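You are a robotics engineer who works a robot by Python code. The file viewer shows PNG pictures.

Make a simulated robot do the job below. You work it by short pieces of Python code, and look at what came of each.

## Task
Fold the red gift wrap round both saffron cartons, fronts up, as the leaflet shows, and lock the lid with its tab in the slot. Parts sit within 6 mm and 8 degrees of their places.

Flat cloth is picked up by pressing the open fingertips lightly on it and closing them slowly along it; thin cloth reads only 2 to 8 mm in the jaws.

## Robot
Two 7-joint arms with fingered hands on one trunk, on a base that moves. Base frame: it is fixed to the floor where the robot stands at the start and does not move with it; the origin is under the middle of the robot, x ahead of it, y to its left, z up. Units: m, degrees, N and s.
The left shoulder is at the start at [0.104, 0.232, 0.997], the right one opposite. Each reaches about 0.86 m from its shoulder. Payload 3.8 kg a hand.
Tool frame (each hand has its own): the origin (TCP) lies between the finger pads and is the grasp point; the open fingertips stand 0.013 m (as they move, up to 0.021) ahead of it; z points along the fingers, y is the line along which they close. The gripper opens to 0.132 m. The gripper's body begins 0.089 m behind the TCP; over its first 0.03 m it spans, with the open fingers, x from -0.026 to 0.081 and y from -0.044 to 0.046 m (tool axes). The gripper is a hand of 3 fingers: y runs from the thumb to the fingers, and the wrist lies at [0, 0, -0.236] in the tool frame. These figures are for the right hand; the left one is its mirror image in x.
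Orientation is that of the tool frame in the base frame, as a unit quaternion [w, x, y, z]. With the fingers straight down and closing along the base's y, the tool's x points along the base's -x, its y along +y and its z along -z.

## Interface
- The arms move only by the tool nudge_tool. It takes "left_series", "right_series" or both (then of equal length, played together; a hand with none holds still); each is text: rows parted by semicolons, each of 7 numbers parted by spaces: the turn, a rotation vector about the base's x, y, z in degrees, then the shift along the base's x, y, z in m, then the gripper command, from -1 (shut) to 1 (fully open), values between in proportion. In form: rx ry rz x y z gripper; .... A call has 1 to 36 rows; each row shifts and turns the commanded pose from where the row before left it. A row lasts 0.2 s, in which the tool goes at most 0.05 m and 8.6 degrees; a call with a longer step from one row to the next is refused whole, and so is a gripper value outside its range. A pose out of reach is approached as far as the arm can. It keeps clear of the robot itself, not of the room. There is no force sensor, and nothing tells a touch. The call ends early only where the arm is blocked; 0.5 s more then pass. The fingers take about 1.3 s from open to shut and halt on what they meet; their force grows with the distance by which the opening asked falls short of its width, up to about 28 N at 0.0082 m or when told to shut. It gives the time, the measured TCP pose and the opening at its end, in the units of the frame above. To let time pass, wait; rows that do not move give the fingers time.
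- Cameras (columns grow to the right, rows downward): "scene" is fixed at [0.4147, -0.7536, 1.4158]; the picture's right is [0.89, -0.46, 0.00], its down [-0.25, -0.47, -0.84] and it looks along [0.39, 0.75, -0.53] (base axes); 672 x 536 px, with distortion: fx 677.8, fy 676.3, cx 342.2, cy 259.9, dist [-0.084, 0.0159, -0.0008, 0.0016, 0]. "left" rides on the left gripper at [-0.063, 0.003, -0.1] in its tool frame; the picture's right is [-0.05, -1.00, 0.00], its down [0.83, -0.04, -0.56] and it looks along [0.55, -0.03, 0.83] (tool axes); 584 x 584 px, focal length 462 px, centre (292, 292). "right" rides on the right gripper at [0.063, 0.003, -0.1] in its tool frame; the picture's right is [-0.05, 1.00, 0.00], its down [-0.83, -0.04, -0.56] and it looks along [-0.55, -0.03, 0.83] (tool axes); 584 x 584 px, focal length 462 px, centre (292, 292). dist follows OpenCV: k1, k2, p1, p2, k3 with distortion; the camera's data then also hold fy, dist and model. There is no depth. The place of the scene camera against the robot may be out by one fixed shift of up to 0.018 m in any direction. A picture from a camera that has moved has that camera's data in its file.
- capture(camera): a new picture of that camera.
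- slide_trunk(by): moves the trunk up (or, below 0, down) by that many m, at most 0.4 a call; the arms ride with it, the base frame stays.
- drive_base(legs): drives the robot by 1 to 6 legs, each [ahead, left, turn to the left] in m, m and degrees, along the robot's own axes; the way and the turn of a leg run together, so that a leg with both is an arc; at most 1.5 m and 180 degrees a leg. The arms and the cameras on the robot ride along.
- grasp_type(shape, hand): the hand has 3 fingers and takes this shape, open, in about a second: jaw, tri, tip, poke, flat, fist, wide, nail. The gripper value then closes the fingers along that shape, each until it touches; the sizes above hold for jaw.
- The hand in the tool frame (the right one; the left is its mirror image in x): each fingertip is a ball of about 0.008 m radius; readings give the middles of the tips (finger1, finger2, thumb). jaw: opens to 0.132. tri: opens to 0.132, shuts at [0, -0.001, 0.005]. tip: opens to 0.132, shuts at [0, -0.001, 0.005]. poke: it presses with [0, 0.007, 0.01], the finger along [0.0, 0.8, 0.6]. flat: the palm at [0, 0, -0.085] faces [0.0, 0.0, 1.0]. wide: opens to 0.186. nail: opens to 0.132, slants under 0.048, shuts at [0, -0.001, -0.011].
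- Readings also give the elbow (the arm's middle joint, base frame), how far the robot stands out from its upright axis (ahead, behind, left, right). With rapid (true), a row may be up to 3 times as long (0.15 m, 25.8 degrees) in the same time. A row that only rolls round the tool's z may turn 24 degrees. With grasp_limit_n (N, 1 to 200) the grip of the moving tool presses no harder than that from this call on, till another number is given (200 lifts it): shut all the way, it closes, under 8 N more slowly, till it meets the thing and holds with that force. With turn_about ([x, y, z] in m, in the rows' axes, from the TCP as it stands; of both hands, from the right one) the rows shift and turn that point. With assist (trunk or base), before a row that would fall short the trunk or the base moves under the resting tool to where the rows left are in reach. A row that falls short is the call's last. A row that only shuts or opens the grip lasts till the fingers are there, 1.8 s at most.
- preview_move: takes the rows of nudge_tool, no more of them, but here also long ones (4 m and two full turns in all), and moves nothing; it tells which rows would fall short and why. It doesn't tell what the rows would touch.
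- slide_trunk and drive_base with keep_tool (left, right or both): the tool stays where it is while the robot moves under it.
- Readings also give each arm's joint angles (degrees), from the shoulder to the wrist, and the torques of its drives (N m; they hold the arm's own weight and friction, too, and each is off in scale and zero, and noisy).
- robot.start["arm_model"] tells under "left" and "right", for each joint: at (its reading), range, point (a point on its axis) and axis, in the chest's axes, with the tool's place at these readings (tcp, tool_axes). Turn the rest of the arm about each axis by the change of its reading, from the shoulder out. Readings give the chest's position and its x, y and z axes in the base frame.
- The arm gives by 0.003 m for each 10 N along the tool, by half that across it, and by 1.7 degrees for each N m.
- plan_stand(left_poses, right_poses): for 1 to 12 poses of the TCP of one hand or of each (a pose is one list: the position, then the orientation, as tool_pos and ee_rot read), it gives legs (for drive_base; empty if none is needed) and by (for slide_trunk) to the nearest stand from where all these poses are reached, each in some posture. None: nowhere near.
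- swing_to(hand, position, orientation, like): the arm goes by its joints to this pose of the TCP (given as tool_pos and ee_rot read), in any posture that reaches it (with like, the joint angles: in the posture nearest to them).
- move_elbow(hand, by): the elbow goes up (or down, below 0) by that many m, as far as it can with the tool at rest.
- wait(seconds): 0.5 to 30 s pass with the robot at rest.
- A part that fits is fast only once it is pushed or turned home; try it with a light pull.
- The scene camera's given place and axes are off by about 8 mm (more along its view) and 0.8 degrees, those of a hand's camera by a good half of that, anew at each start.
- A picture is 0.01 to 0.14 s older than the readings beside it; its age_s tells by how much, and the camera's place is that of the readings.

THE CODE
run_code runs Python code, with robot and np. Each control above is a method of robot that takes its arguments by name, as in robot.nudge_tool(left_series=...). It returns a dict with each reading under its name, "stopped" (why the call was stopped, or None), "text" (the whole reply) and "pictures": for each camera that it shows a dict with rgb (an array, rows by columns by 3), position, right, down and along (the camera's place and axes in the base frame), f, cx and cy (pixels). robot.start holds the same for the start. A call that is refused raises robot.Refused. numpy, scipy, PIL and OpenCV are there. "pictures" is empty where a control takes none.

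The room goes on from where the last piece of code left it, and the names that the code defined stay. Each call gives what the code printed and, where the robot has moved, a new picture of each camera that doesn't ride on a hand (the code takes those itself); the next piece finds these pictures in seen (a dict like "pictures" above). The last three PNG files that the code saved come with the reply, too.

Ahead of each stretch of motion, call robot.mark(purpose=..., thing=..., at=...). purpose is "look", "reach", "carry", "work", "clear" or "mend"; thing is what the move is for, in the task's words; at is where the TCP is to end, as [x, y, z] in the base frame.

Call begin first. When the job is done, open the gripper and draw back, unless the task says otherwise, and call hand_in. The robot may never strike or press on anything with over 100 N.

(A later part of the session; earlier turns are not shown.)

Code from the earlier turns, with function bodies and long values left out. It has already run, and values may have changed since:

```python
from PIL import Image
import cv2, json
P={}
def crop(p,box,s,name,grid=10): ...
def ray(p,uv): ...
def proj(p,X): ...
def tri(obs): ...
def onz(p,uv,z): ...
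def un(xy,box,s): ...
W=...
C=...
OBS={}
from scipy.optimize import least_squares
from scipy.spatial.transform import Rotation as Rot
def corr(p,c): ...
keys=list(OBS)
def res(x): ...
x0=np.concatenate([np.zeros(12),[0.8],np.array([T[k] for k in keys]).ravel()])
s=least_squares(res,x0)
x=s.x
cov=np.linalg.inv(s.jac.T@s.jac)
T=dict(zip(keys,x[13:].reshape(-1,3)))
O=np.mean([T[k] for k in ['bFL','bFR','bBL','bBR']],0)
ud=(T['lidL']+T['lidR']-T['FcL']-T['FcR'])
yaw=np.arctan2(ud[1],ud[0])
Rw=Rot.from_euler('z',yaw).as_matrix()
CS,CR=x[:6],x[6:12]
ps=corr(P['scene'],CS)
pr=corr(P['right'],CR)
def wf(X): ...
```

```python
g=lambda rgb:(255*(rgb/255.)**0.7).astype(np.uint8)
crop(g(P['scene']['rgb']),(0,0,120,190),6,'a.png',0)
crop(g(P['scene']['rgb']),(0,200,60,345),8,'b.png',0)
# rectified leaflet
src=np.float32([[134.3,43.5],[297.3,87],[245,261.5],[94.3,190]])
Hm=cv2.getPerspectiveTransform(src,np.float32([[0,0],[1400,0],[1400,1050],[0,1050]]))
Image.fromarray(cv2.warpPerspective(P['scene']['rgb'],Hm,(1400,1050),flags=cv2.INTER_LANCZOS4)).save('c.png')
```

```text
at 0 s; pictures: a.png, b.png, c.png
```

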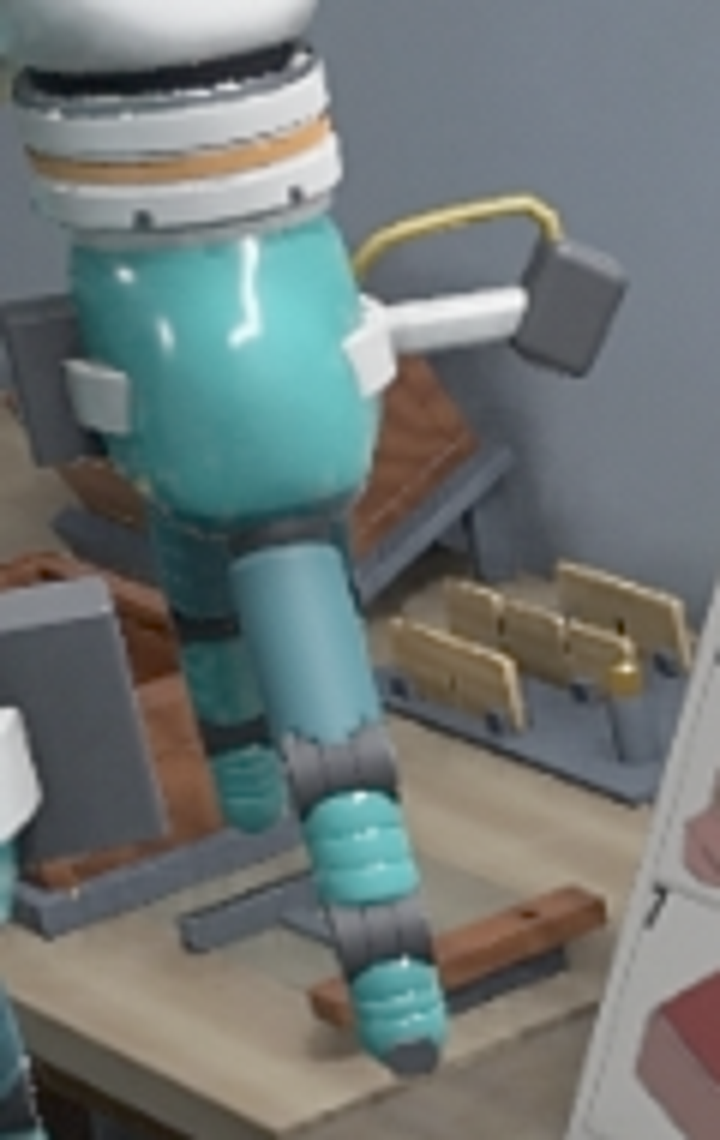

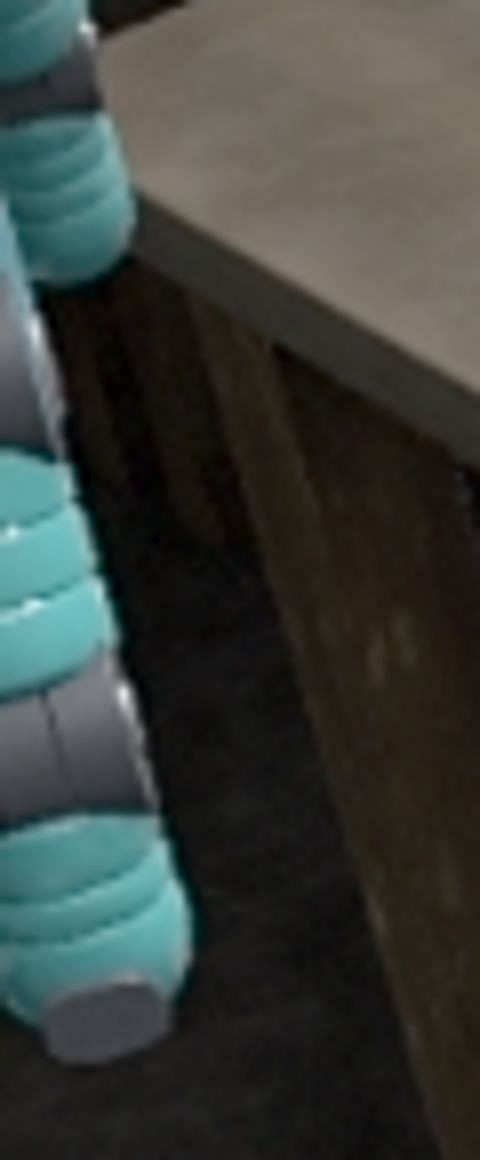

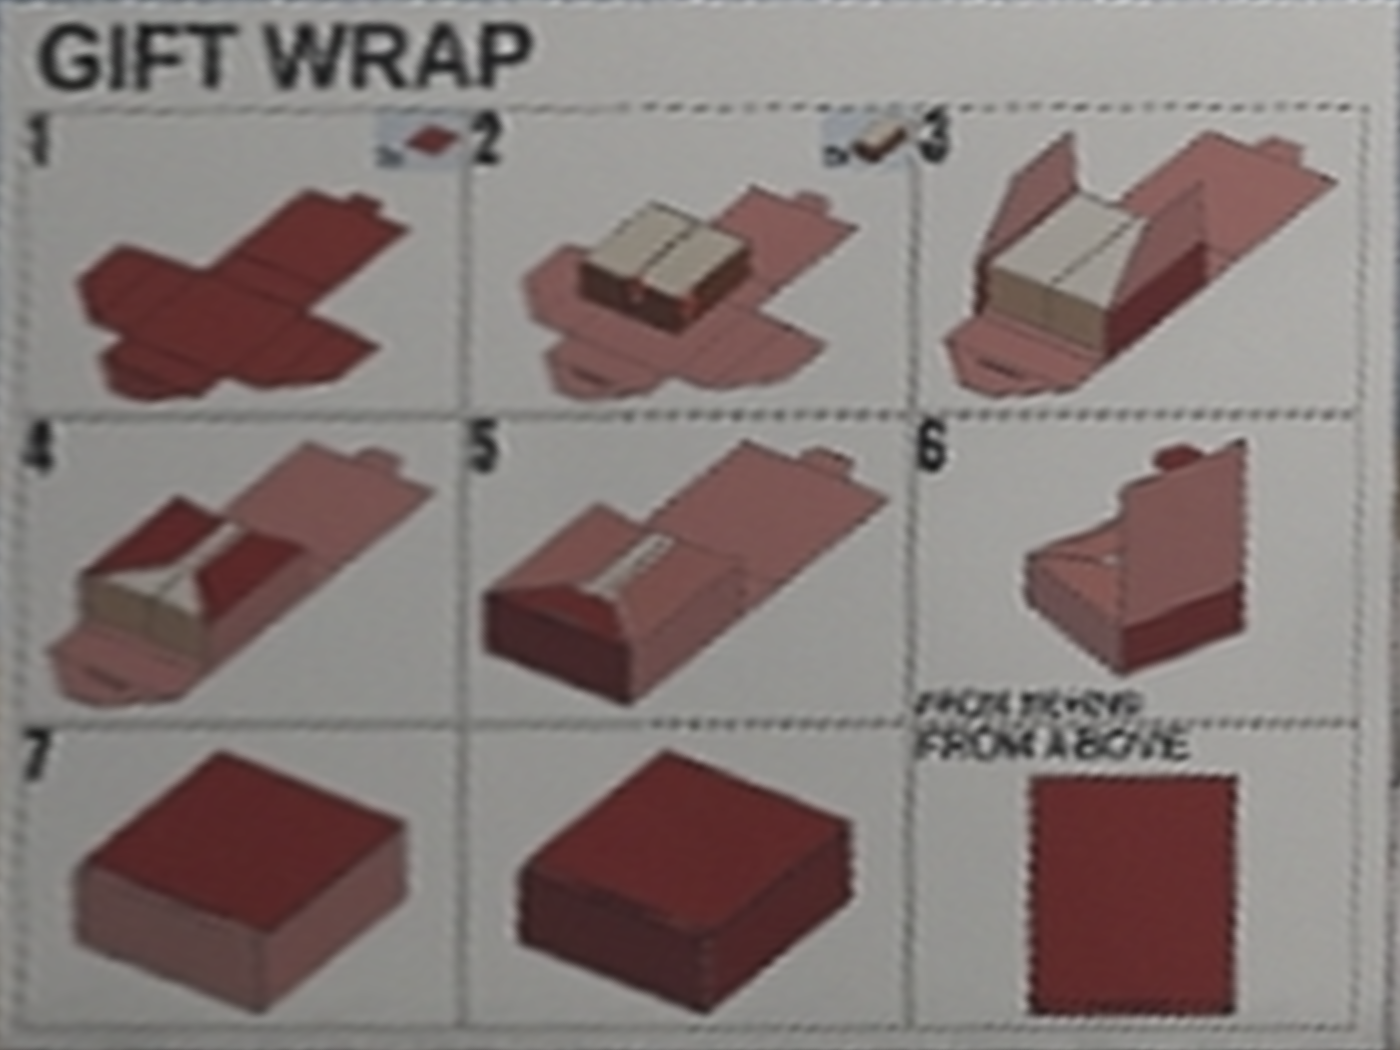

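```python
AM=robot.start['arm_model']
def fk(h,q,chest):
    m=AM[h];R=np.eye(3);t=np.zeros(3);pts=[]
    for i in range(7):
        a=np.array(m['axis'][i]);a/=np.linalg.norm(a);p=np.array(m['point'][i])
        pts.append(R@p+t)
        Ri=Rot.from_rotvec(a*np.radians(q[i]-m['at'][i])).as_matrix()
        t=R@(p-Ri@p)+t;R=R@Ri
    pos=R@np.array(m['tcp'])+t;Rt=R@np.array(m['tool_axes']).T
    cp,cR=chest
    return cp+cR@pos,cR@Rt,[cp+cR@p for p in pts]
def chest_of(r): return np.array(r['chest position']),np.array(r['chest axes']).T
print(fk('right',robot.start['right_joint angles'],chest_of(robot.start))[:2])
def ik(h,pos,R,chest,q0,wq=0.002):
    rg=np.array(AM[h]['range']);q0=np.clip(q0,rg[:,0]+1.1,rg[:,1]-1.1)
    def f(q):
        p,Rt,_=fk(h,q,chest)
        return np.concatenate([(p-pos)*1000,np.degrees(Rot.from_matrix(Rt@R.T).as_rotvec())*3,wq*(q-q0),0.3*((q-rg.mean(1))/(rg[:,1]-rg[:,0])*2)**5])
    s=least_squares(f,q0,bounds=(rg[:,0]+1,rg[:,1]-1))
    return s.x,np.linalg.norm(s.fun[:3]),np.linalg.norm(s.fun[3:6])/3,fk(h,s.x,chest)[2][3]
Rz=lambda a:Rot.from_euler('z',a,degrees=True).as_matrix()
Rx=lambda a:Rot.from_euler('x',a,degrees=True).as_matrix()
Ry=lambda a:Rot.from_euler('y',a,degrees=True).as_matrix()
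D0=np.diag([-1.,1,-1])
def ori(yaw_y,tilt=0,az=0):
    # wrap frame: tool y at azimuth yaw_y; then fingers lean by tilt toward azimuth az
    ax=Rz(az)@np.array([0,-1.,0])
    return Rot.from_rotvec(ax*np.radians(tilt)).as_matrix()@Rz(yaw_y-90)@D0
print(ori(90,30,0)[:,2])
def chest_w(ur,vr,up=0):
    bow=33.55*(1-up/0.2*0.8)
    return np.array([ur+0.06-0.4*up,vr,0.9854+up-0.757]),Ry(bow)
tests=[('right','A',[0.18,-0.174,0.02],ori(96.4,10,6.4)),('right','Apl',[0.004,0.03,0.02],ori(180,10,90)),
('right','B',[0.294,-0.141,0.02],ori(75.5,20,-14.5)),('right','Bpl',[0.004,-0.03,0.02],ori(0,20,-90)),('right','Bpl2',[0.004,-0.03,0.02],ori(180,20,90)),
('right','scoop90',[0.02,-0.14,0.04],ori(90,50,90)),('right','scoop45',[-0.03,-0.12,0.04],ori(45,50,45)),('right','over',[0.02,0,0.08],ori(90,40,90)),
('right','lid',[0.16,-0.05,0.04],ori(90,50,90)),('right','tab',[0.25,0,0.01],ori(0,0,0)),('right','front',[-0.14,0,0.03],ori(0,60,0)),('right','front45',[-0.14,0,0.03],ori(45,60,45)),
('left','hold',[0,0.03,0.045],ori(-90,30,-90)),('left','scoop90',[0.02,0.14,0.04],ori(-90,50,-90)),('left','scoop45',[-0.03,0.12,0.04],ori(-45,50,-45)),('left','front',[-0.14,0,0.03],ori(0,60,0)),('left','front45',[-0.14,0,0.03],ori(-45,60,-45))]
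for ur,up in[(-0.45,0),(-0.45,0.15)]:
    print(ur,up)
    for h,n,p,R in tests:
        q,e,er,el=ik(h,np.array(p),R,chest_w(ur,0.04,up),np.array(robot.start[h+'_joint angles']))
        print(h,n,np.round(q),round(e,1),round(er,1),np.round(el,2))
# leaflet top corners
for uv,v in[((297.3,87),0.2756),((134.3,43.5),0.7167)]:
    o,d=ray(ps,uv);o=wf(o);d=d@Rw;print(o+d*(v-o[1])/d[1])
```

```text
(array([ 0.3896, -0.204 ,  1.1046]), array([[-1.    ,  0.0001,  0.0003],
       [ 0.0001,  1.    ,  0.001 ],
       [-0.0003,  0.001 , -1.    ]]))
[ 0.5    0.    -0.866]
-0.45 0
right A [127.  68. -92.  90.  96. -73. -48.] 0.0 0.0 [-0.08 -0.38  0.3 ]
right Apl [127.  54. -84. 113.  99. -72. -94.] 0.0 0.0 [-0.04 -0.3   0.29]
right B [127.  49. -95.  62.  89. -69. -33.] 0.0 0.0 [-0.03 -0.28  0.28]
right Bpl [ 141.   42. -101.  105.  105.  -88.   87.] 0.0 0.0 [-0.04 -0.23  0.34]
right Bpl2 [ 121.   71.  -83.  121.  101.  -62. -105.] 0.0 0.0 [-0.09 -0.39  0.28]
right scoop90 [ 97.  97. -73. 114. 143. -49. -74.] 0.0 0.0 [-0.21 -0.49  0.27]
right scoop45 [ 161.  108. -146.  143.   70.  -19.   22.] 18.8 8.3 [-0.27 -0.5   0.31]
right over [120.  77. -80. 119. 117. -48. -29.] 0.0 0.0 [-0.11 -0.42  0.29]
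right lid [ 98.  65. -58.  82. 126. -62. -62.] 0.0 0.0 [-0.09 -0.39  0.19]
right tab [128.  15. -92.  11. 107. -89.  24.] 0.2 0.1 [-0.03 -0.09  0.24]
right front [ 148.    4. -101.  143.   76. -114.  171.] 21.8 9.0 [-0.09 -0.02  0.33]
right front45 [ 109.   55. -146.  143.  -74.  -81.  126.] 63.0 27.1 [-0.07 -0.35  0.18]
left hold [ 135.   64.  -96.  126.  -90.   44. -171.] 9.1 7.9 [-0.07  0.43  0.33]
left scoop90 [ 154.   76. -146.  117. -163.  -29. -119.] 9.1 4.5 [-0.14  0.48  0.37]
left scoop45 [  54.   27.    0.  143. -126.  106. -171.] 23.0 9.1 [-0.2   0.38 -0.05]
left front [ 159.   -5. -101.  136. -106.  105.   -4.] 0.0 0.0 [-0.14  0.05  0.36]
left front45 [ 169.  -17. -119.  143. -137.   99.   -4.] 46.1 15.8 [-0.2   0.01  0.36]
-0.45 0.15
right A [ 93.  45. -97.  62.  96. -57. -59.] 0.0 0.0 [-0.1  -0.31  0.37]
right Apl [  97.   38.  -96.   93.   91.  -56. -105.] 0.0 0.0 [-0.09 -0.27  0.38]
right B [ 92.  16. -91.  11.  94. -54. -58.] 9.0 3.3 [-0.09 -0.16  0.31]
right Bpl [ 105.   26. -106.   84.   93.  -78.   79.] 0.0 0.0 [-0.08 -0.19  0.4 ]
right Bpl2 [  90.   52.  -94.  100.   94.  -47. -117.] 0.0 0.0 [-0.12 -0.35  0.37]
right scoop90 [ 55.  66. -58.  88. 128. -53. -82.] 0.0 0.0 [-0.23 -0.45  0.29]
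right scoop45 [ 25.  68. -40. 129.  39. -36.  22.] 0.0 0.0 [-0.34 -0.48  0.24]
right over [ 85.  58. -85.  99. 114. -39. -47.] 0.0 0.0 [-0.14 -0.38  0.36]
right lid [ 73.  36. -57.  42. 123. -68. -88.] 0.0 0.0 [-0.12 -0.3   0.27]
right tab [ 94.   7. -88.  11. 100. -64.  23.] 29.3 12.1 [-0.1  -0.11  0.32]
right front [ 104.   -2. -130.  130.   34. -114.  171.] 1.0 0.6 [-0.12 -0.06  0.34]
right front45 [ -3.  31. -35. 139.  12. -46.   3.] 0.0 0.0 [-0.49 -0.35  0.09]
left hold [ 126.   28. -144.   98. -145.  -16. -115.] 0.0 0.0 [-0.1   0.26  0.51]
left scoop90 [ 106.   53. -135.   92. -152.  -33. -135.] 0.0 0.0 [-0.12  0.42  0.43]
left scoop45 [  42.   60.  -58.  130. -158.   45. -138.] 0.0 0.0 [-0.26  0.53  0.23]
left front [ 116.  -15. -124.  117. -132.  102.   -8.] 0.0 0.0 [-0.16  0.06  0.38]
left front45 [ 130.  -22. -143.  131. -163.   92.   -2.] 7.5 9.0 [-0.2   0.02  0.42]
[0.2256 0.2756 0.2691]
[0.2338 0.7167 0.2706]
at 0 s; pictures: none, as the robot has not moved
```

```python
PICS={'scene0':P['scene'],'right0':P['right']}
last=robot.start
def show(r,keys=('t','stopped','left_tool_pos','right_tool_pos','left_gripper_width','right_gripper_width','left_joint angles','right_joint angles','robot x, y, heading','chest position')):
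    for k in keys: print(k,r.get(k))
def snap(name,cams=('left','right'),save=True):
    global last
    for c in cams:
        r=robot.capture(camera=c);p=r['pictures'][c];p['cam']=c;PICS[c+name]=p
        if 'right_tool_pos' in r: last=r;p['r']={k:v for k,v in r.items() if k not in('pictures','text')}
        if save: Image.fromarray(p['rgb']).resize((p['rgb'].shape[1]*2,p['rgb'].shape[0]*2),Image.BICUBIC).save(c+'.png')
PICS['scene0']['cam']='scene';PICS['right0']['cam']='right'
th=np.radians(24.8+0.3)
wp=(O+Rw@np.array([-0.52,0.25,0]))[:2]
V=np.array([[np.sin(th),-(1-np.cos(th))],[1-np.cos(th),np.sin(th)]])/th
l1=np.linalg.solve(V,wp);print(l1)
robot.mark(purpose='reach',thing='saffron carton',at=[0.79,-0.27,1.1])
last=robot.drive_base(legs=[[float(l1[0]),float(l1[1]),25.1],[0.05,-0.21,0]])
show(last);print(last['text'][:300])
snap('1')
```

```text
[ 0.2002 -0.1291]
t 7.8
stopped stopped in leg 2: the robot was blocked (the scanner: something stands in the base's way); the commanded pose is now the measured one
left_tool_pos [0.698, 0.1256, 1.045]
right_tool_pos [0.7718, -0.2476, 1.1036]
left_gripper_width 0.1318
right_gripper_width 0.1319
left_joint angles [145.9, 67.2, -68.4, 91.4, -62.1, 115.2, -25.1]
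right_joint angles [169.2, 78.2, -85.5, 99.8, 133.8, -115.2, -23.9]
robot x, y, heading [0.3319, -0.2236, 24.7]
chest position [0.3853, -0.1991, 0.9855]
t: 7.8
left_tool_pos: [0.698, 0.1256, 1.045]
left_ee_rot: [0.001, -0.213, 0.977, 0.001]
left_gripper_width: 0.1318
left_shape: jaw
left_fingertips: [[-0.0119, 0.0742, 0.0049], [0.0119, 0.0742, 0.0047], [-0.0002, -0.0753, 0.0035]]
left_joint angles: [145.9, 67.2, -68.4, 91.4, -62.1, 115.2, -25.1]
lef
at 8 s; pictures: scene, left.png, right.png
```

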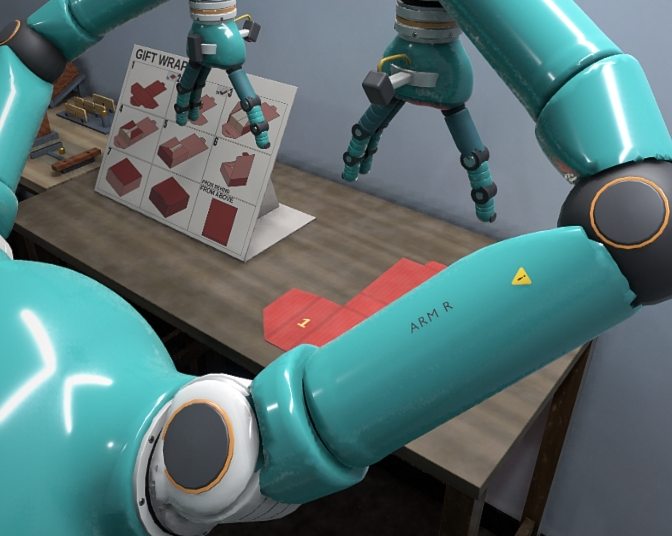

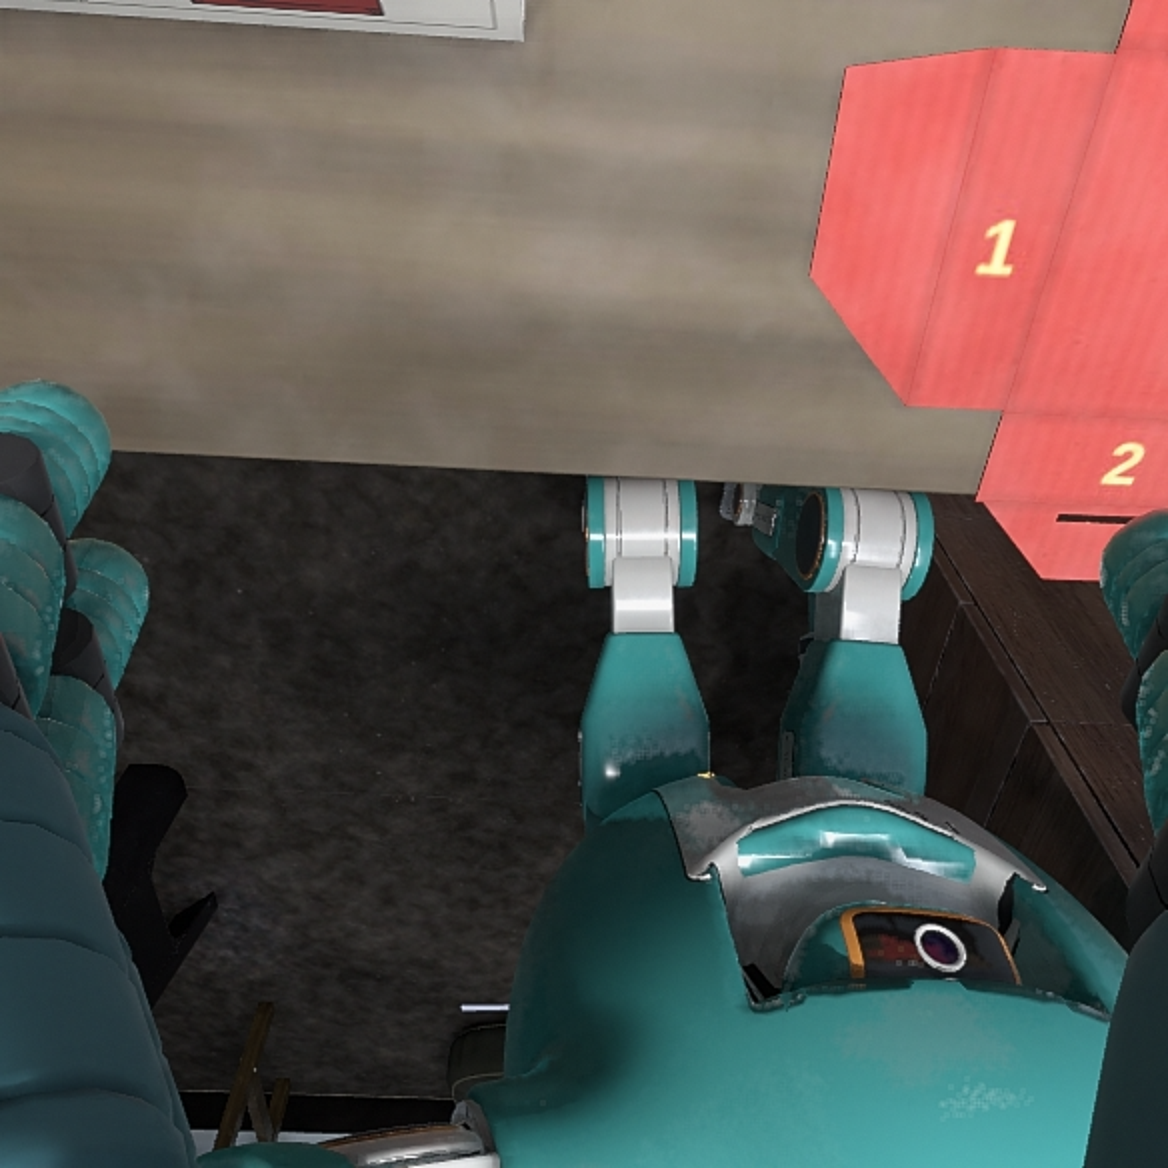

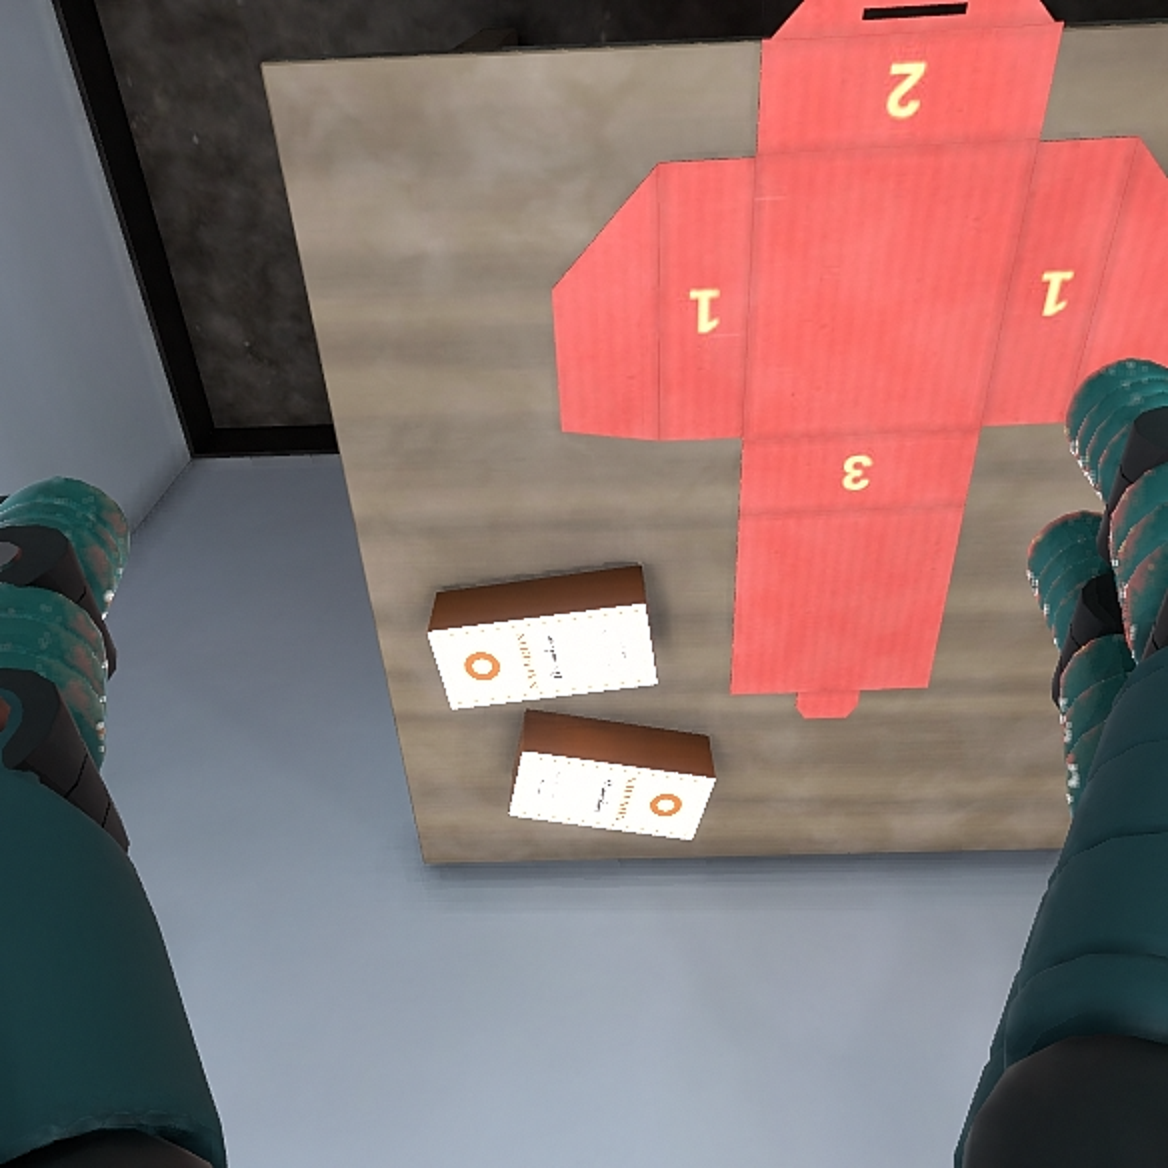

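```python
from scipy.ndimage import map_coordinates, gaussian_filter
# parameters (mm, deg)
PAR=dict(x=798.5,y=-90.6,z=758.,yaw=24.8,hl=68.5,hw=62.3,sw=44.,sf=51.,sb=59.4,sa=-14.5,fw=44.,ff=42.,ft=18.,bw=48.5,ll=129.,lw=62.,tw=19.3,tl=20.,tt=14.,s0=5.5,s1=10.,sl=21.,
 Au=180.3,Av=-174.,Aa=96.4,Bu=293.6,Bv=-140.6,Ba=75.5,cl=122.,cw=58.5,ch=38.5,th=1.0,te=-114.)
CAM={'scene':CS.copy(),'right':CR.copy(),'left':np.zeros(6)}
def W2B(p,X): return np.array([p['x'],p['y'],p['z']])/1000+np.asarray(X,float)@Rz(p['yaw']).T/1000
def verts(p):
    V={}
    for s,n in((1,'L'),(-1,'R')):
        hl,hw=p['hl'],p['hw']
        V['bF'+n]=(-hl,s*hw,0);V['bB'+n]=(hl,s*hw,0)
        V[n+'cF']=(-hl,s*(hw+p['sw']),0);V[n+'cB']=(hl,s*(hw+p['sw']),0)
        V[n+'tF']=(p['sa'],s*(hw+p['sw']+p['sf']),0);V[n+'tB']=(p['sb'],s*(hw+p['sw']+p['sf']),0)
        V['Fc'+n]=(-hl-p['fw'],s*hw,0);V['Ft'+n]=(-hl-p['fw']-p['ff'],s*p['ft'],0)
        V['Bc'+n]=(hl+p['bw'],s*hw,0);e=hl+p['bw']+p['ll'];V['lid'+n]=(e,s*p['lw'],0)
        V['tab'+n]=(e,s*p['tw'],0);V['tt'+n]=(e+p['tl'],s*p['tt'],0)
        V['s'+n]=(-hl-p['fw']-(p['s0']+p['s1'])/2,s*p['sl'],0)
    for c in'AB':
        R=Rz(p[c+'a']);ce=np.array([p[c+'u'],p[c+'v'],0])
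        for n,a,b in(('nl',1,1),('nr',-1,1),('fr',-1,-1),('fl',1,-1)):
            q=ce+R@np.array([a*p['cl']/2,b*p['cw']/2,0])
            V[c+'_'+n]=q+[0,0,p['ch']-p['th']];V[c+'_'+n+'b']=q+[0,0,-p['th']]
    return {k:np.array(v,float) for k,v in V.items()}
PT=[]
for k,o in OBS.items(): PT+=[('scene0',k,o[0][1]),('right0',k,o[1][1])]
h2=lambda a:(a[0]/2-0.5,a[1]/2-0.5)
for k,a in dict(FcL=(1063,22),FcR=(763,40),bFL=(1040,142),bFR=(756,156),LcF=(1140,137),RcF=(658,163),RtF=(552,290),RtB=(562,431),RcB=(659,439),bBR=(743,437),bBL=(981,427),lidR=(731,694),lidL=(929,687),tabR=(796,692),tabL=(859,689),sR=(863,14),sL=(967,8),ttR=(804,718),ttL=(849,717),BcR=(738,516),BcL=(966,507),
 A_nl=(646,603),A_nr=(428,630),A_fr=(451,709),A_fl=(658,684),A_nlb=(641,565),A_nrb=(436,593),B_nl=(715,778),B_nr=(522,752),B_fr=(509,815),B_fl=(693,840),B_nlb=(710,736),B_nrb=(526,710)).items(): PT.append(('right1',k,h2(a)))
for k,a in dict(LtB=(846,67),LcB=(997,47),bBL=(1117,53),LtF=(811,274),LcF=(906,405),bFL=(1002,410),FcL=(976,501),FtL=(1041,579),sL=(1057,517)).items(): PT.append(('left1',k,h2(a)))
def cpic(n,extra=None):
    p=PICS[n];q=corr(p,CAM[p['cam']])
    return q if extra is None else corr(q,extra)
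def bundle(PT,free,sig=0.4,pn=(0.0004,0.06),verbose=True):
    names=sorted({n for n,_,_ in PT if not n.startswith('scene')});cams=['scene','right','left']
    p0=dict(PAR)
    def unpack(x):
        p=dict(PAR);p.update(zip(free,x[:len(free)]));c=x[len(free):].reshape(-1,6)*1e-3
        return p,dict(zip(cams,c[:3])),dict(zip(names,c[3:]))
    def f(x):
        p,cs,ex=unpack(x);V=verts(p);r=[cs['scene'][:3]/0.010,cs['scene'][3:]/np.radians(0.6)]
        for c in('right','left'): r+=[cs[c][:3]/0.003,cs[c][3:]/np.radians(0.35)]
        for n in names: r+=[ex[n][:3]/pn[0],ex[n][3:]/np.radians(pn[1])]
        for n in sorted({n for n,_,_ in PT}):
            q=corr(PICS[n],cs[PICS[n]['cam']])
            if n in ex:q=corr(q,ex[n])
            L=[(k,uv) for m,k,uv in PT if m==n]
            r.append(((proj(q,W2B(p,[V[k] for k,_ in L]))-np.array([uv for _,uv in L]))/sig).ravel())
        r.append([(p[k]-p0[k])/30 for k in free])
        return np.concatenate(r)
    x0=np.concatenate([[PAR[k] for k in free],np.concatenate([CAM[c] for c in cams])*1e3,np.zeros(6*len(names))])
    s=least_squares(f,x0,loss='soft_l1',f_scale=2);p,cs,ex=unpack(s.x)
    sd=np.sqrt(np.diag(np.linalg.inv(s.jac.T@s.jac)))
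    PAR.update(p);CAM.update(cs)
    if verbose:
        print('cost',s.cost,'n',len(s.fun));print({k:(round(float(p[k]),1),round(float(e),1)) for k,e in zip(free,sd)})
        for c in cams:print(c,cs[c][:3]*1000,np.degrees(cs[c][3:]))
        for n in names:print(n,ex[n][:3]*1000,np.degrees(ex[n][3:]))
FREE=[k for k in PAR if k not in('th','te','s1')]
bundle(PT,FREE)
```

```text
cost 65.53869912869118 n 290
{'x': (782.6, 2.1), 'y': (-97.8, 2.4), 'z': (774.7, 2.8), 'yaw': (24.9, 0.2), 'hl': (65.8, 0.3), 'hw': (60.3, 0.2), 'sw': (42.3, 0.2), 'sf': (49.8, 0.3), 'sb': (57.5, 0.3), 'sa': (-13.6, 0.3), 'fw': (43.5, 0.3), 'ff': (40.2, 0.4), 'ft': (17.5, 0.2), 'bw': (46.3, 0.4), 'll': (125.7, 0.7), 'lw': (60.1, 0.4), 'tw': (18.8, 0.3), 'tl': (21.7, 0.6), 'tt': (14.0, 0.4), 's0': (3.8, 0.4), 'sl': (20.6, 0.2), 'Au': (175.8, 0.8), 'Av': (-168.4, 0.7), 'Aa': (96.2, 0.2), 'Bu': (285.8, 1.3), 'Bv': (-136.1, 0.6), 'Ba': (76.2, 0.2), 'cl': (118.1, 0.5), 'cw': (56.1, 0.4), 'ch': (36.8, 0.3)}
scene [ 1.4325  0.6758 16.5814] [-1.1638  0.8218  0.2306]
right [-2.1952  0.6327 -4.0707] [-0.1294  0.0524 -0.3744]
left [-1.8168 -2.1269  1.9324] [ 0.1138 -0.2987 -0.124 ]
left1 [-0.0307 -0.0357  0.033 ] [ 0.0033 -0.0081 -0.0036]
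right0 [ 0.0124  0.0563 -0.0709] [-0.032   0.0061 -0.0194]
right1 [-0.0491 -0.0451  0.0108] [ 0.0279 -0.0046  0.0094]
at 8 s; pictures: none, as the robot has not moved
```

```python
from scipy.spatial.transform import Slerp
def q2R(q): return Rot.from_quat([q[1],q[2],q[3],q[0]]).as_matrix()
def meas(h,r=None):
    r=r or last
    return np.array(r[h+'_tool_pos']),q2R(r[h+'_ee_rot'])
def B2W(X,p=None):
    p=p or PAR
    return (np.asarray(X)*1000-np.array([p['x'],p['y'],p['z']]))@Rz(p['yaw'])
CMD={h:[*meas(h),1.0] for h in('left','right')}
def cur(h): return B2W(CMD[h][0]),Rz(PAR['yaw']).T@CMD[h][1],CMD[h][2]
def curm(h,r=None):
    p,R=meas(h,r);return B2W(p),Rz(PAR['yaw']).T@R
def tipsw(h,r=None):
    r=r or last;p,R=curm(h,r);return p+np.array(r[h+'_fingertips'])@R.T*1000
def seg(a,b,n,ease=True):
    # poses (pos mm, R, grip) in wrap frame -> n poses ending at b
    out=[];sl=Slerp([0,1],Rot.from_matrix([a[1],b[1]]))
    for i in range(1,n+1):
        t=i/n
        if ease: t=0.5*t+0.5*(3*t*t-2*t**3)
        t=min(1,t)
        out.append((np.array(a[0])*(1-t)+np.array(b[0])*t,sl(t).as_matrix(),a[2]*(1-t)+b[2]*t))
    return out
def spline(keys,ns):
    # smooth path through key poses; ns rows between keys
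    from scipy.interpolate import PchipInterpolator as PI
    from scipy.spatial.transform import RotationSpline
    t=np.concatenate([[0],np.cumsum(ns)]);tt=np.arange(1,t[-1]+1)
    pos=PI(t,np.array([k[0] for k in keys],float))(tt);g=PI(t,[k[2] for k in keys])(tt)
    Rs=Slerp(t,Rot.from_matrix([k[1] for k in keys]))(tt).as_matrix()
    return [(pos[i],Rs[i],float(np.clip(g[i],-1,1))) for i in range(len(tt))]
def rows(h,path):
    p,R,g=CMD[h];out=[];mx=[0,0]
    for pw,Rw_,g in path:
        p2=W2B(PAR,pw);R2=Rz(PAR['yaw'])@Rw_
        rv=np.degrees(Rot.from_matrix(R2@R.T).as_rotvec());d=p2-p
        mx=[max(mx[0],np.linalg.norm(d)),max(mx[1],np.linalg.norm(rv))]
        out.append(' '.join('%.4f'%v for v in rv)+' '+' '.join('%.6f'%v for v in d)+' %.4f'%g);p,R=p2,R2
    return '; '.join(out),[p,R,g],mx
def build(left,right):
    n=max(len(left or[]),len(right or[]));kw={};end={}
    for h,pa in(('left',left),('right',right)):
        if pa:
            pa=list(pa)+[pa[-1]]*(n-len(pa));kw[h+'_series'],end[h],mx=rows(h,pa);print(h,n,'rows, max step',np.round(mx,3))
    return kw,end
def prev(left=None,right=None):
    kw,_=build(left,right);r=robot.preview_move(**kw);print(r['text'][:900]);return r
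def state():
    for h in('left','right'):
        p,R=curm(h);c=cur(h)
        print(h,'meas',np.round(p,1),'err',np.round(p-c[0],1),'rot err',np.round(np.degrees(Rot.from_matrix(R@c[1].T).as_rotvec()),1),'w',last[h+'_gripper_width'],'q',last[h+'_joint angles'],'elbow',np.round(B2W(last[h+'_elbow'])))
def go(left=None,right=None,**k):
    global last
    kw,end=build(left,right);r=robot.nudge_tool(**kw,**k);last=r
    CMD.update(end)
    if r['stopped']:
        print('STOPPED',r['stopped'])
        for h in end: CMD[h][0],CMD[h][1]=meas(h)
    print('t',r['t']);state();return r
def mark(purpose,thing,pw): robot.mark(purpose=purpose,thing=thing,at=[round(float(v),4) for v in W2B(PAR,pw)])
state()
Aa=PAR['Aa'];RA=ori(Aa,10,Aa-90)
gA=np.array([PAR['Au'],PAR['Av'],26.])-RA[:,2]*0+np.array([-1.3,0,0])
preA=gA-RA[:,2]*75
pr_=seg(cur('right'),(preA,RA,1),16)
pl_=seg(cur('left'),(np.array([-10,225,265.]),ori(-40),1),16)
r=prev(pl_,pr_)
```

```text
left meas [ 17.5 238.2 270.3] err [0. 0. 0.] rot err [0. 0. 0.] w 0.1318 q [145.9, 67.2, -68.4, 91.4, -62.1, 115.2, -25.1] elbow [-117.  466.  369.]
right meas [ -72.9 -131.3  328.9] err [0. 0. 0.] rot err [0. 0. 0.] w 0.1319 q [169.2, 78.2, -85.5, 99.8, 133.8, -115.2, -23.9] elbow [-199. -357.  418.]
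left 16 rows, max step [ 0.002 10.098]
right 16 rows, max step [0.026 0.915]
every row is in reach
left fingertips at the last pose, as now bent (base frame): [[0.748, 0.072, 1.036], [0.754, 0.095, 1.036], [0.607, 0.122, 1.037]]
right fingertips at the last pose, as now bent (base frame): [[0.953, -0.126, 0.868], [0.973, -0.113, 0.872], [1.04, -0.247, 0.872]]
at 8 s; pictures: scene
```

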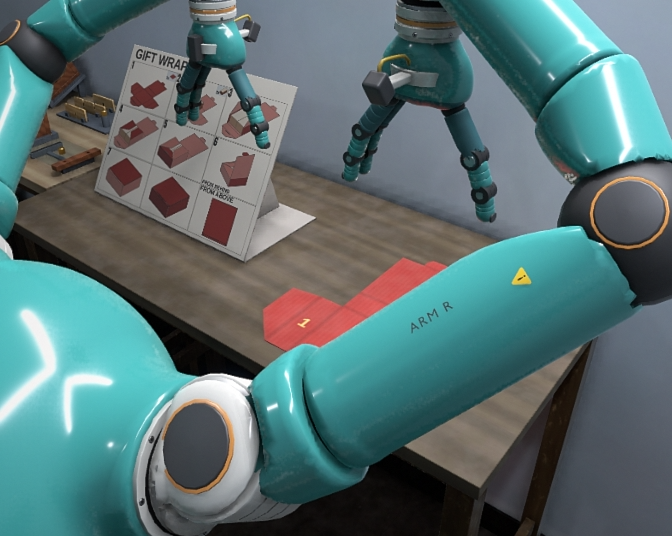

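```python
pr_=seg(cur('right'),(preA,RA,1),20)
pl_=seg(cur('left'),(np.array([-10,225,255.]),ori(-40),1),20)
mark('reach','saffron carton',gA)
go(pl_,pr_);snap('2')
```

```text
left 20 rows, max step [0.002 8.087]
right 20 rows, max step [0.021 0.733]
t 12.3
left meas [ -9.9 224.1 256.3] err [ 0.1 -0.9  1.3] rot err [0.1 0.  0.2] w 0.1318 q [146.5, 68.6, -69.1, 99.2, -59.0, 111.7, -148.7] elbow [-124.  473.  369.]
right meas [ 160.7 -168.9  100.4] err [-0.8  0.9  0.5] rot err [-0.3  0.2  0.1] w 0.1319 q [135.3, 72.4, -89.8, 86.6, 101.6, -83.7, -53.5] elbow [-116. -349.  316.]
at 12 s; pictures: scene, left.png, right.png
```

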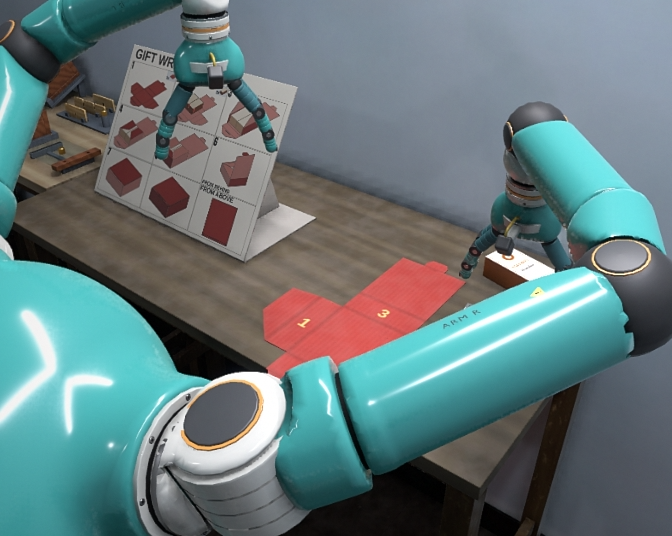

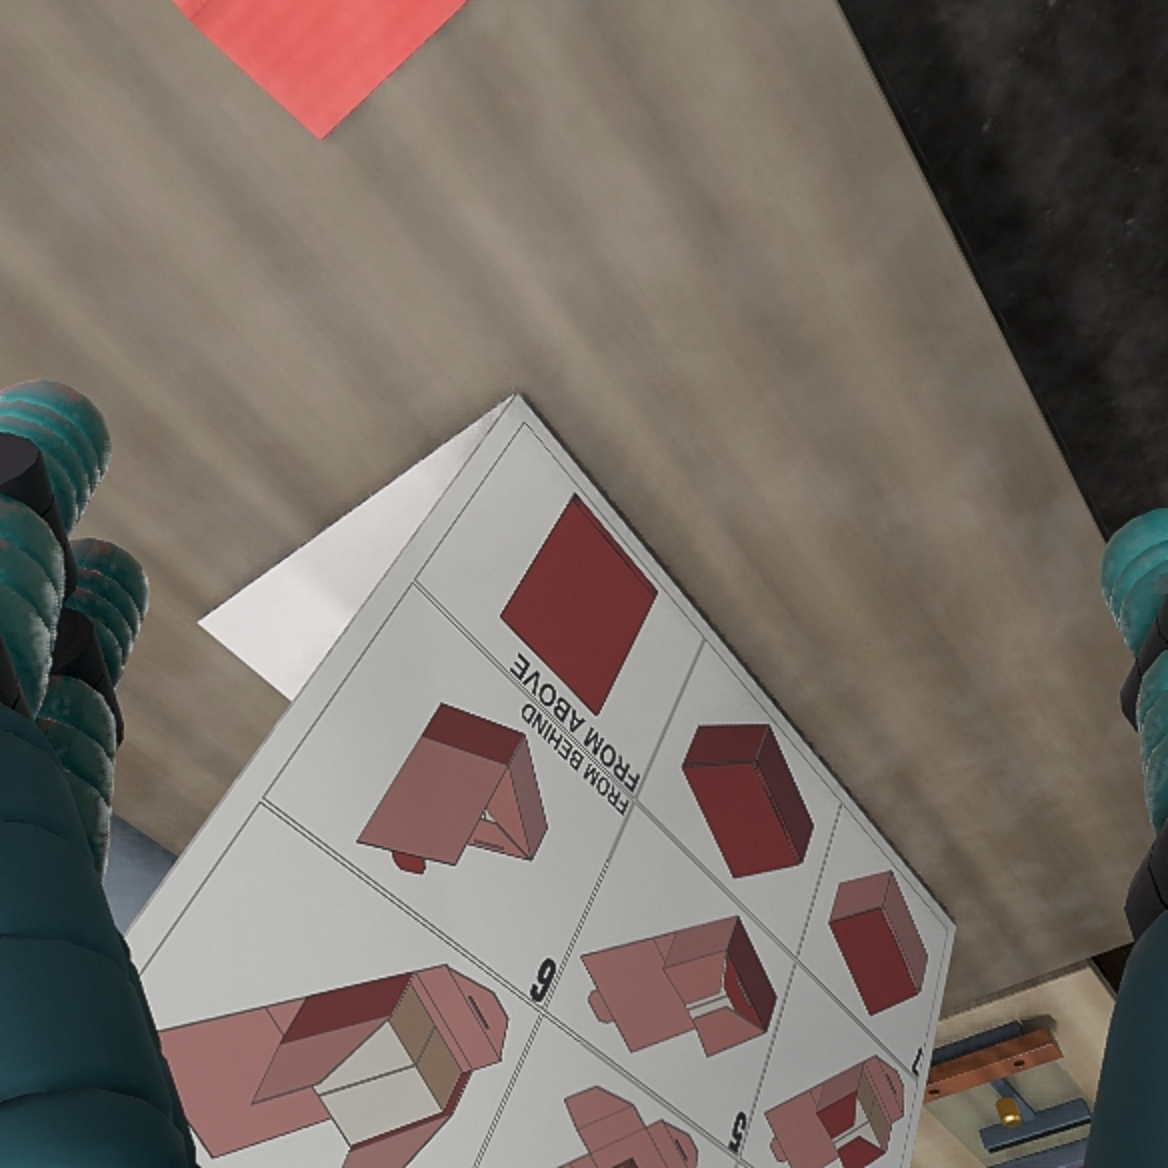

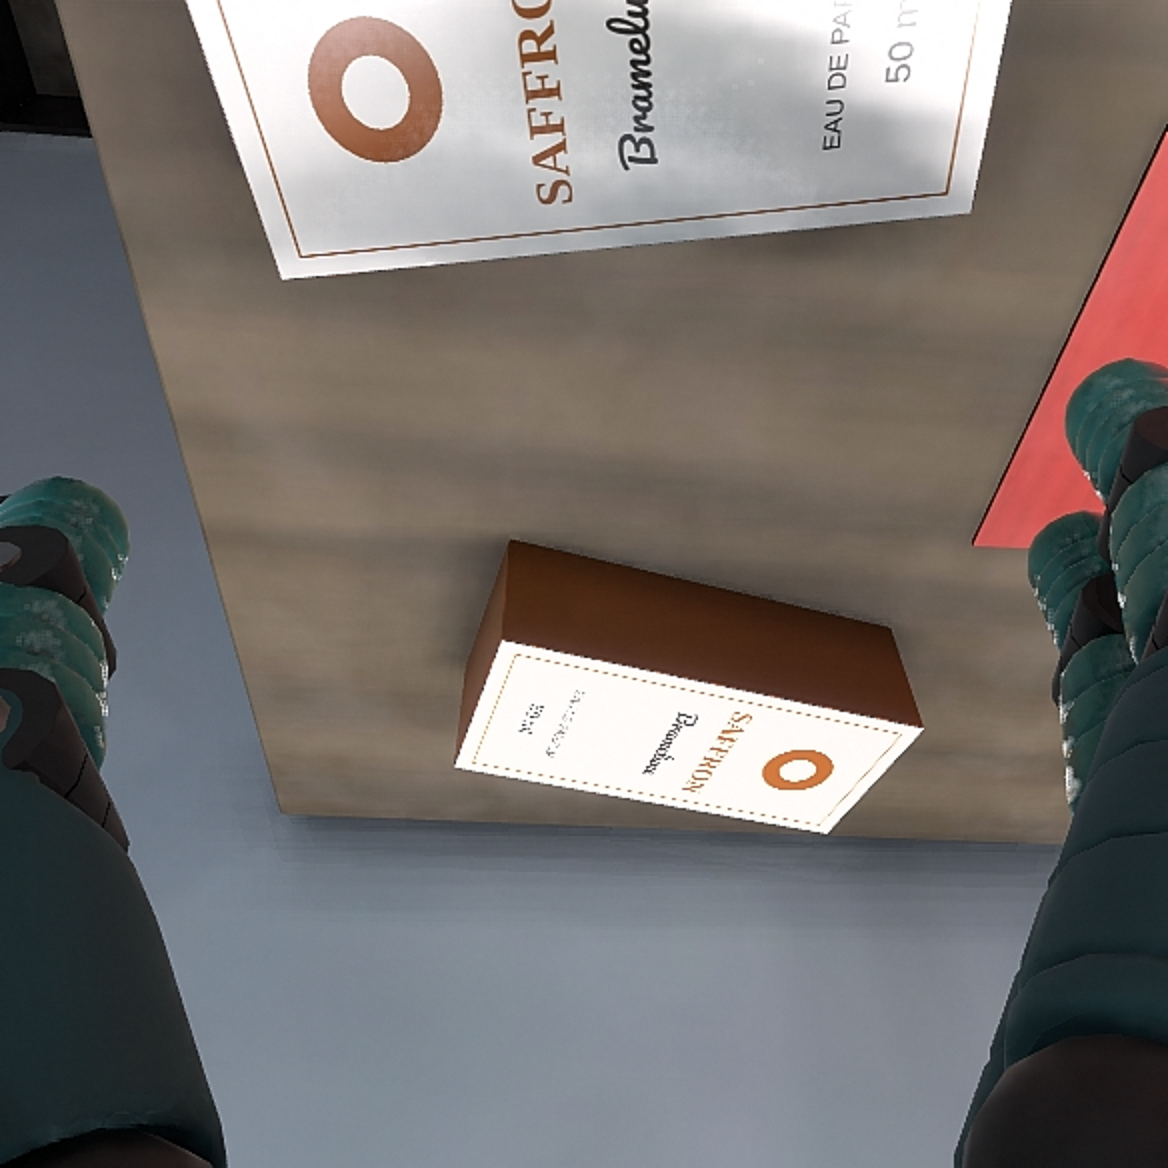

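```python
for k,a in dict(A_fr=(281,280),A_fl=(971,213),B_nl=(924,728),B_nr=(502,640),B_fr=(454,767),B_fl=(828,834),B_nlb=(891,629),B_nrb=(510,540),lidR=(975,545)).items(): PT.append(('right2',k,h2(a)))
PT.append(('left2','LtB',h2((322,139))))
bundle(PT,FREE)
# rectify leaflet
lp=cpic('left2')
a=onz(lp,h2((517,393)),PAR['z']/1000);b=onz(lp,h2((957,929)),PAR['z']/1000);print(B2W(a),B2W(b))
ex=(a-b)/np.linalg.norm(a-b)
n=np.cross([0,0,1],ex);up=np.cos(np.radians(30))*np.array([0,0,1])+np.sin(np.radians(30))*n
Wd=np.linalg.norm(a-b);Hh=0.3
c3=np.array([b+up*Hh,a+up*Hh,a,b]);src=proj(lp,c3).astype(np.float32)
sc=1700/Wd
Hm=cv2.getPerspectiveTransform(src,np.float32([[0,0],[1700,0],[1700,Hh*sc],[0,Hh*sc]]))
Image.fromarray(cv2.warpPerspective(lp['rgb'],Hm,(1700,int(Hh*sc)),flags=cv2.INTER_LANCZOS4)).save('c.png')
```

```text
cost 1686.1074086306692 n 322
{'x': (780.0, 0.9), 'y': (-95.4, 0.8), 'z': (777.7, 2.6), 'yaw': (24.6, 0.1), 'hl': (65.4, 0.2), 'hw': (59.9, 0.2), 'sw': (42.0, 0.2), 'sf': (49.5, 0.2), 'sb': (57.2, 0.3), 'sa': (-13.5, 0.2), 'fw': (43.3, 0.2), 'ff': (40.1, 0.3), 'ft': (17.4, 0.2), 'bw': (46.1, 0.4), 'll': (125.8, 0.5), 'lw': (59.9, 0.2), 'tw': (18.7, 0.3), 'tl': (21.0, 0.6), 'tt': (13.9, 0.5), 's0': (3.7, 0.4), 'sl': (20.4, 0.2), 'Au': (172.6, 0.6), 'Av': (-167.4, 0.4), 'Aa': (96.1, 0.2), 'Bu': (284.5, 0.8), 'Bv': (-135.2, 0.4), 'Ba': (75.9, 0.2), 'cl': (116.9, 0.4), 'cw': (53.5, 0.4), 'ch': (37.0, 0.3)}
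scene [-8.0846  1.9123 23.3682] [-0.9709  1.2228  0.4032]
right [ 1.3134 -1.0926 -4.1758] [-0.1415  0.113  -0.0061]
left [-2.4795 -1.5814  1.2238] [ 0.0752 -0.5478  0.1123]
left1 [-0.0758 -0.0334  0.0088] [ 0.0038 -0.0177  0.0014]
left2 [0.0349 0.0063 0.013 ] [-0.0016  0.0048  0.0019]
right0 [0.0901 0.4747 0.0482] [-0.0826 -0.027   0.0042]
right1 [-0.3833 -0.1747 -0.621 ] [-0.0369 -0.0707  0.0394]
right2 [ 0.2978 -0.2708  0.4341] [ 0.1767  0.1378 -0.0447]
[ 62.0663 263.4639   0.    ] [ 66.1618 688.3285   0.    ]
at 12 s; pictures: c.png
```

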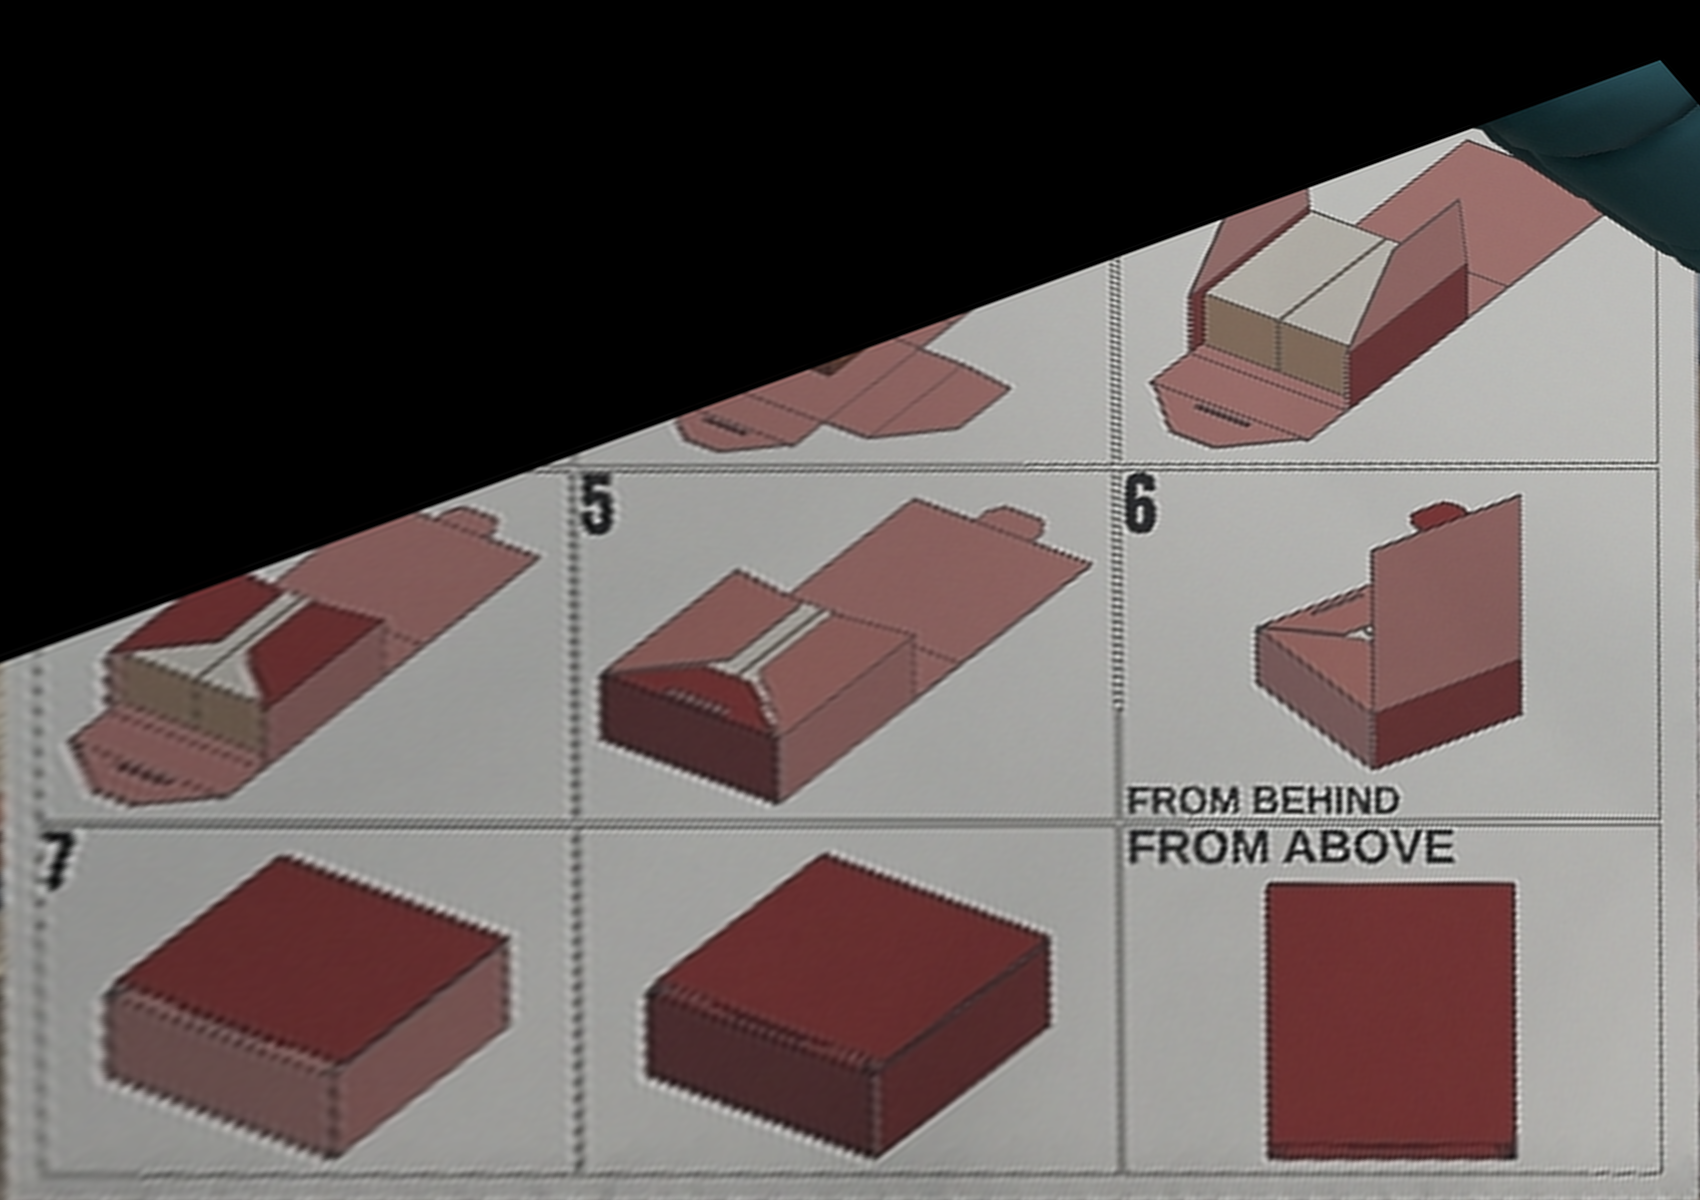

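```python
V=verts(PAR)
for n,k,uv in PT:
    e=proj(cpic(n),W2B(PAR,V[k]))[0]-uv
    if np.abs(e).max()>1.5 or n in('right2','left2'): print(n,k,np.round(e,1))
print(PICS['right2']['age_s'],PICS['left2']['age_s'],PICS['right2']['position'],PICS['right2']['along'])
snap('2b',save=False)
print(np.abs(PICS['right2b']['rgb'].astype(int)-PICS['right2']['rgb']).mean(),PICS['right2b']['position'],PICS['right2b']['along'])
Image.fromarray(PICS['right2b']['rgb']).resize((1168,1168),Image.BICUBIC).save('a.png')
```

```text
right0 bFR [-0.3  1.7]
right0 RtF [0.3 1.9]
right0 RcF [-0.1  1.6]
right0 RcB [0.1 1.6]
right0 B_nl [0.  1.9]
right0 B_nr [0.8 1.8]
right1 A_fr [-1.  -1.5]
right1 A_fl [-1.3 -1.5]
right1 B_nl [-0.6  1.7]
right1 B_nlb [-1.6  1.2]
right2 A_fr [ 22.5 110. ]
right2 A_fl [-40.5 133.3]
right2 B_nl [ 2.6 -1.5]
right2 B_nr [ 1.1 -2.4]
right2 B_fr [ 1.3 -3. ]
right2 B_fl [ 2.4 -2.8]
right2 B_nlb [ 1.9 -2.1]
right2 B_nrb [ 1.1 -2.7]
right2 lidR [ 1.8 -3.4]
left2 LtB [0.1 0. ]
0.02 0.032 [ 0.9321 -0.2221  0.9633] [ 0.6057  0.3293 -0.7245]
0.7888792456370801 [ 0.9321 -0.2221  0.9633] [ 0.6057  0.3293 -0.7245]
at 12 s; pictures: a.png
```

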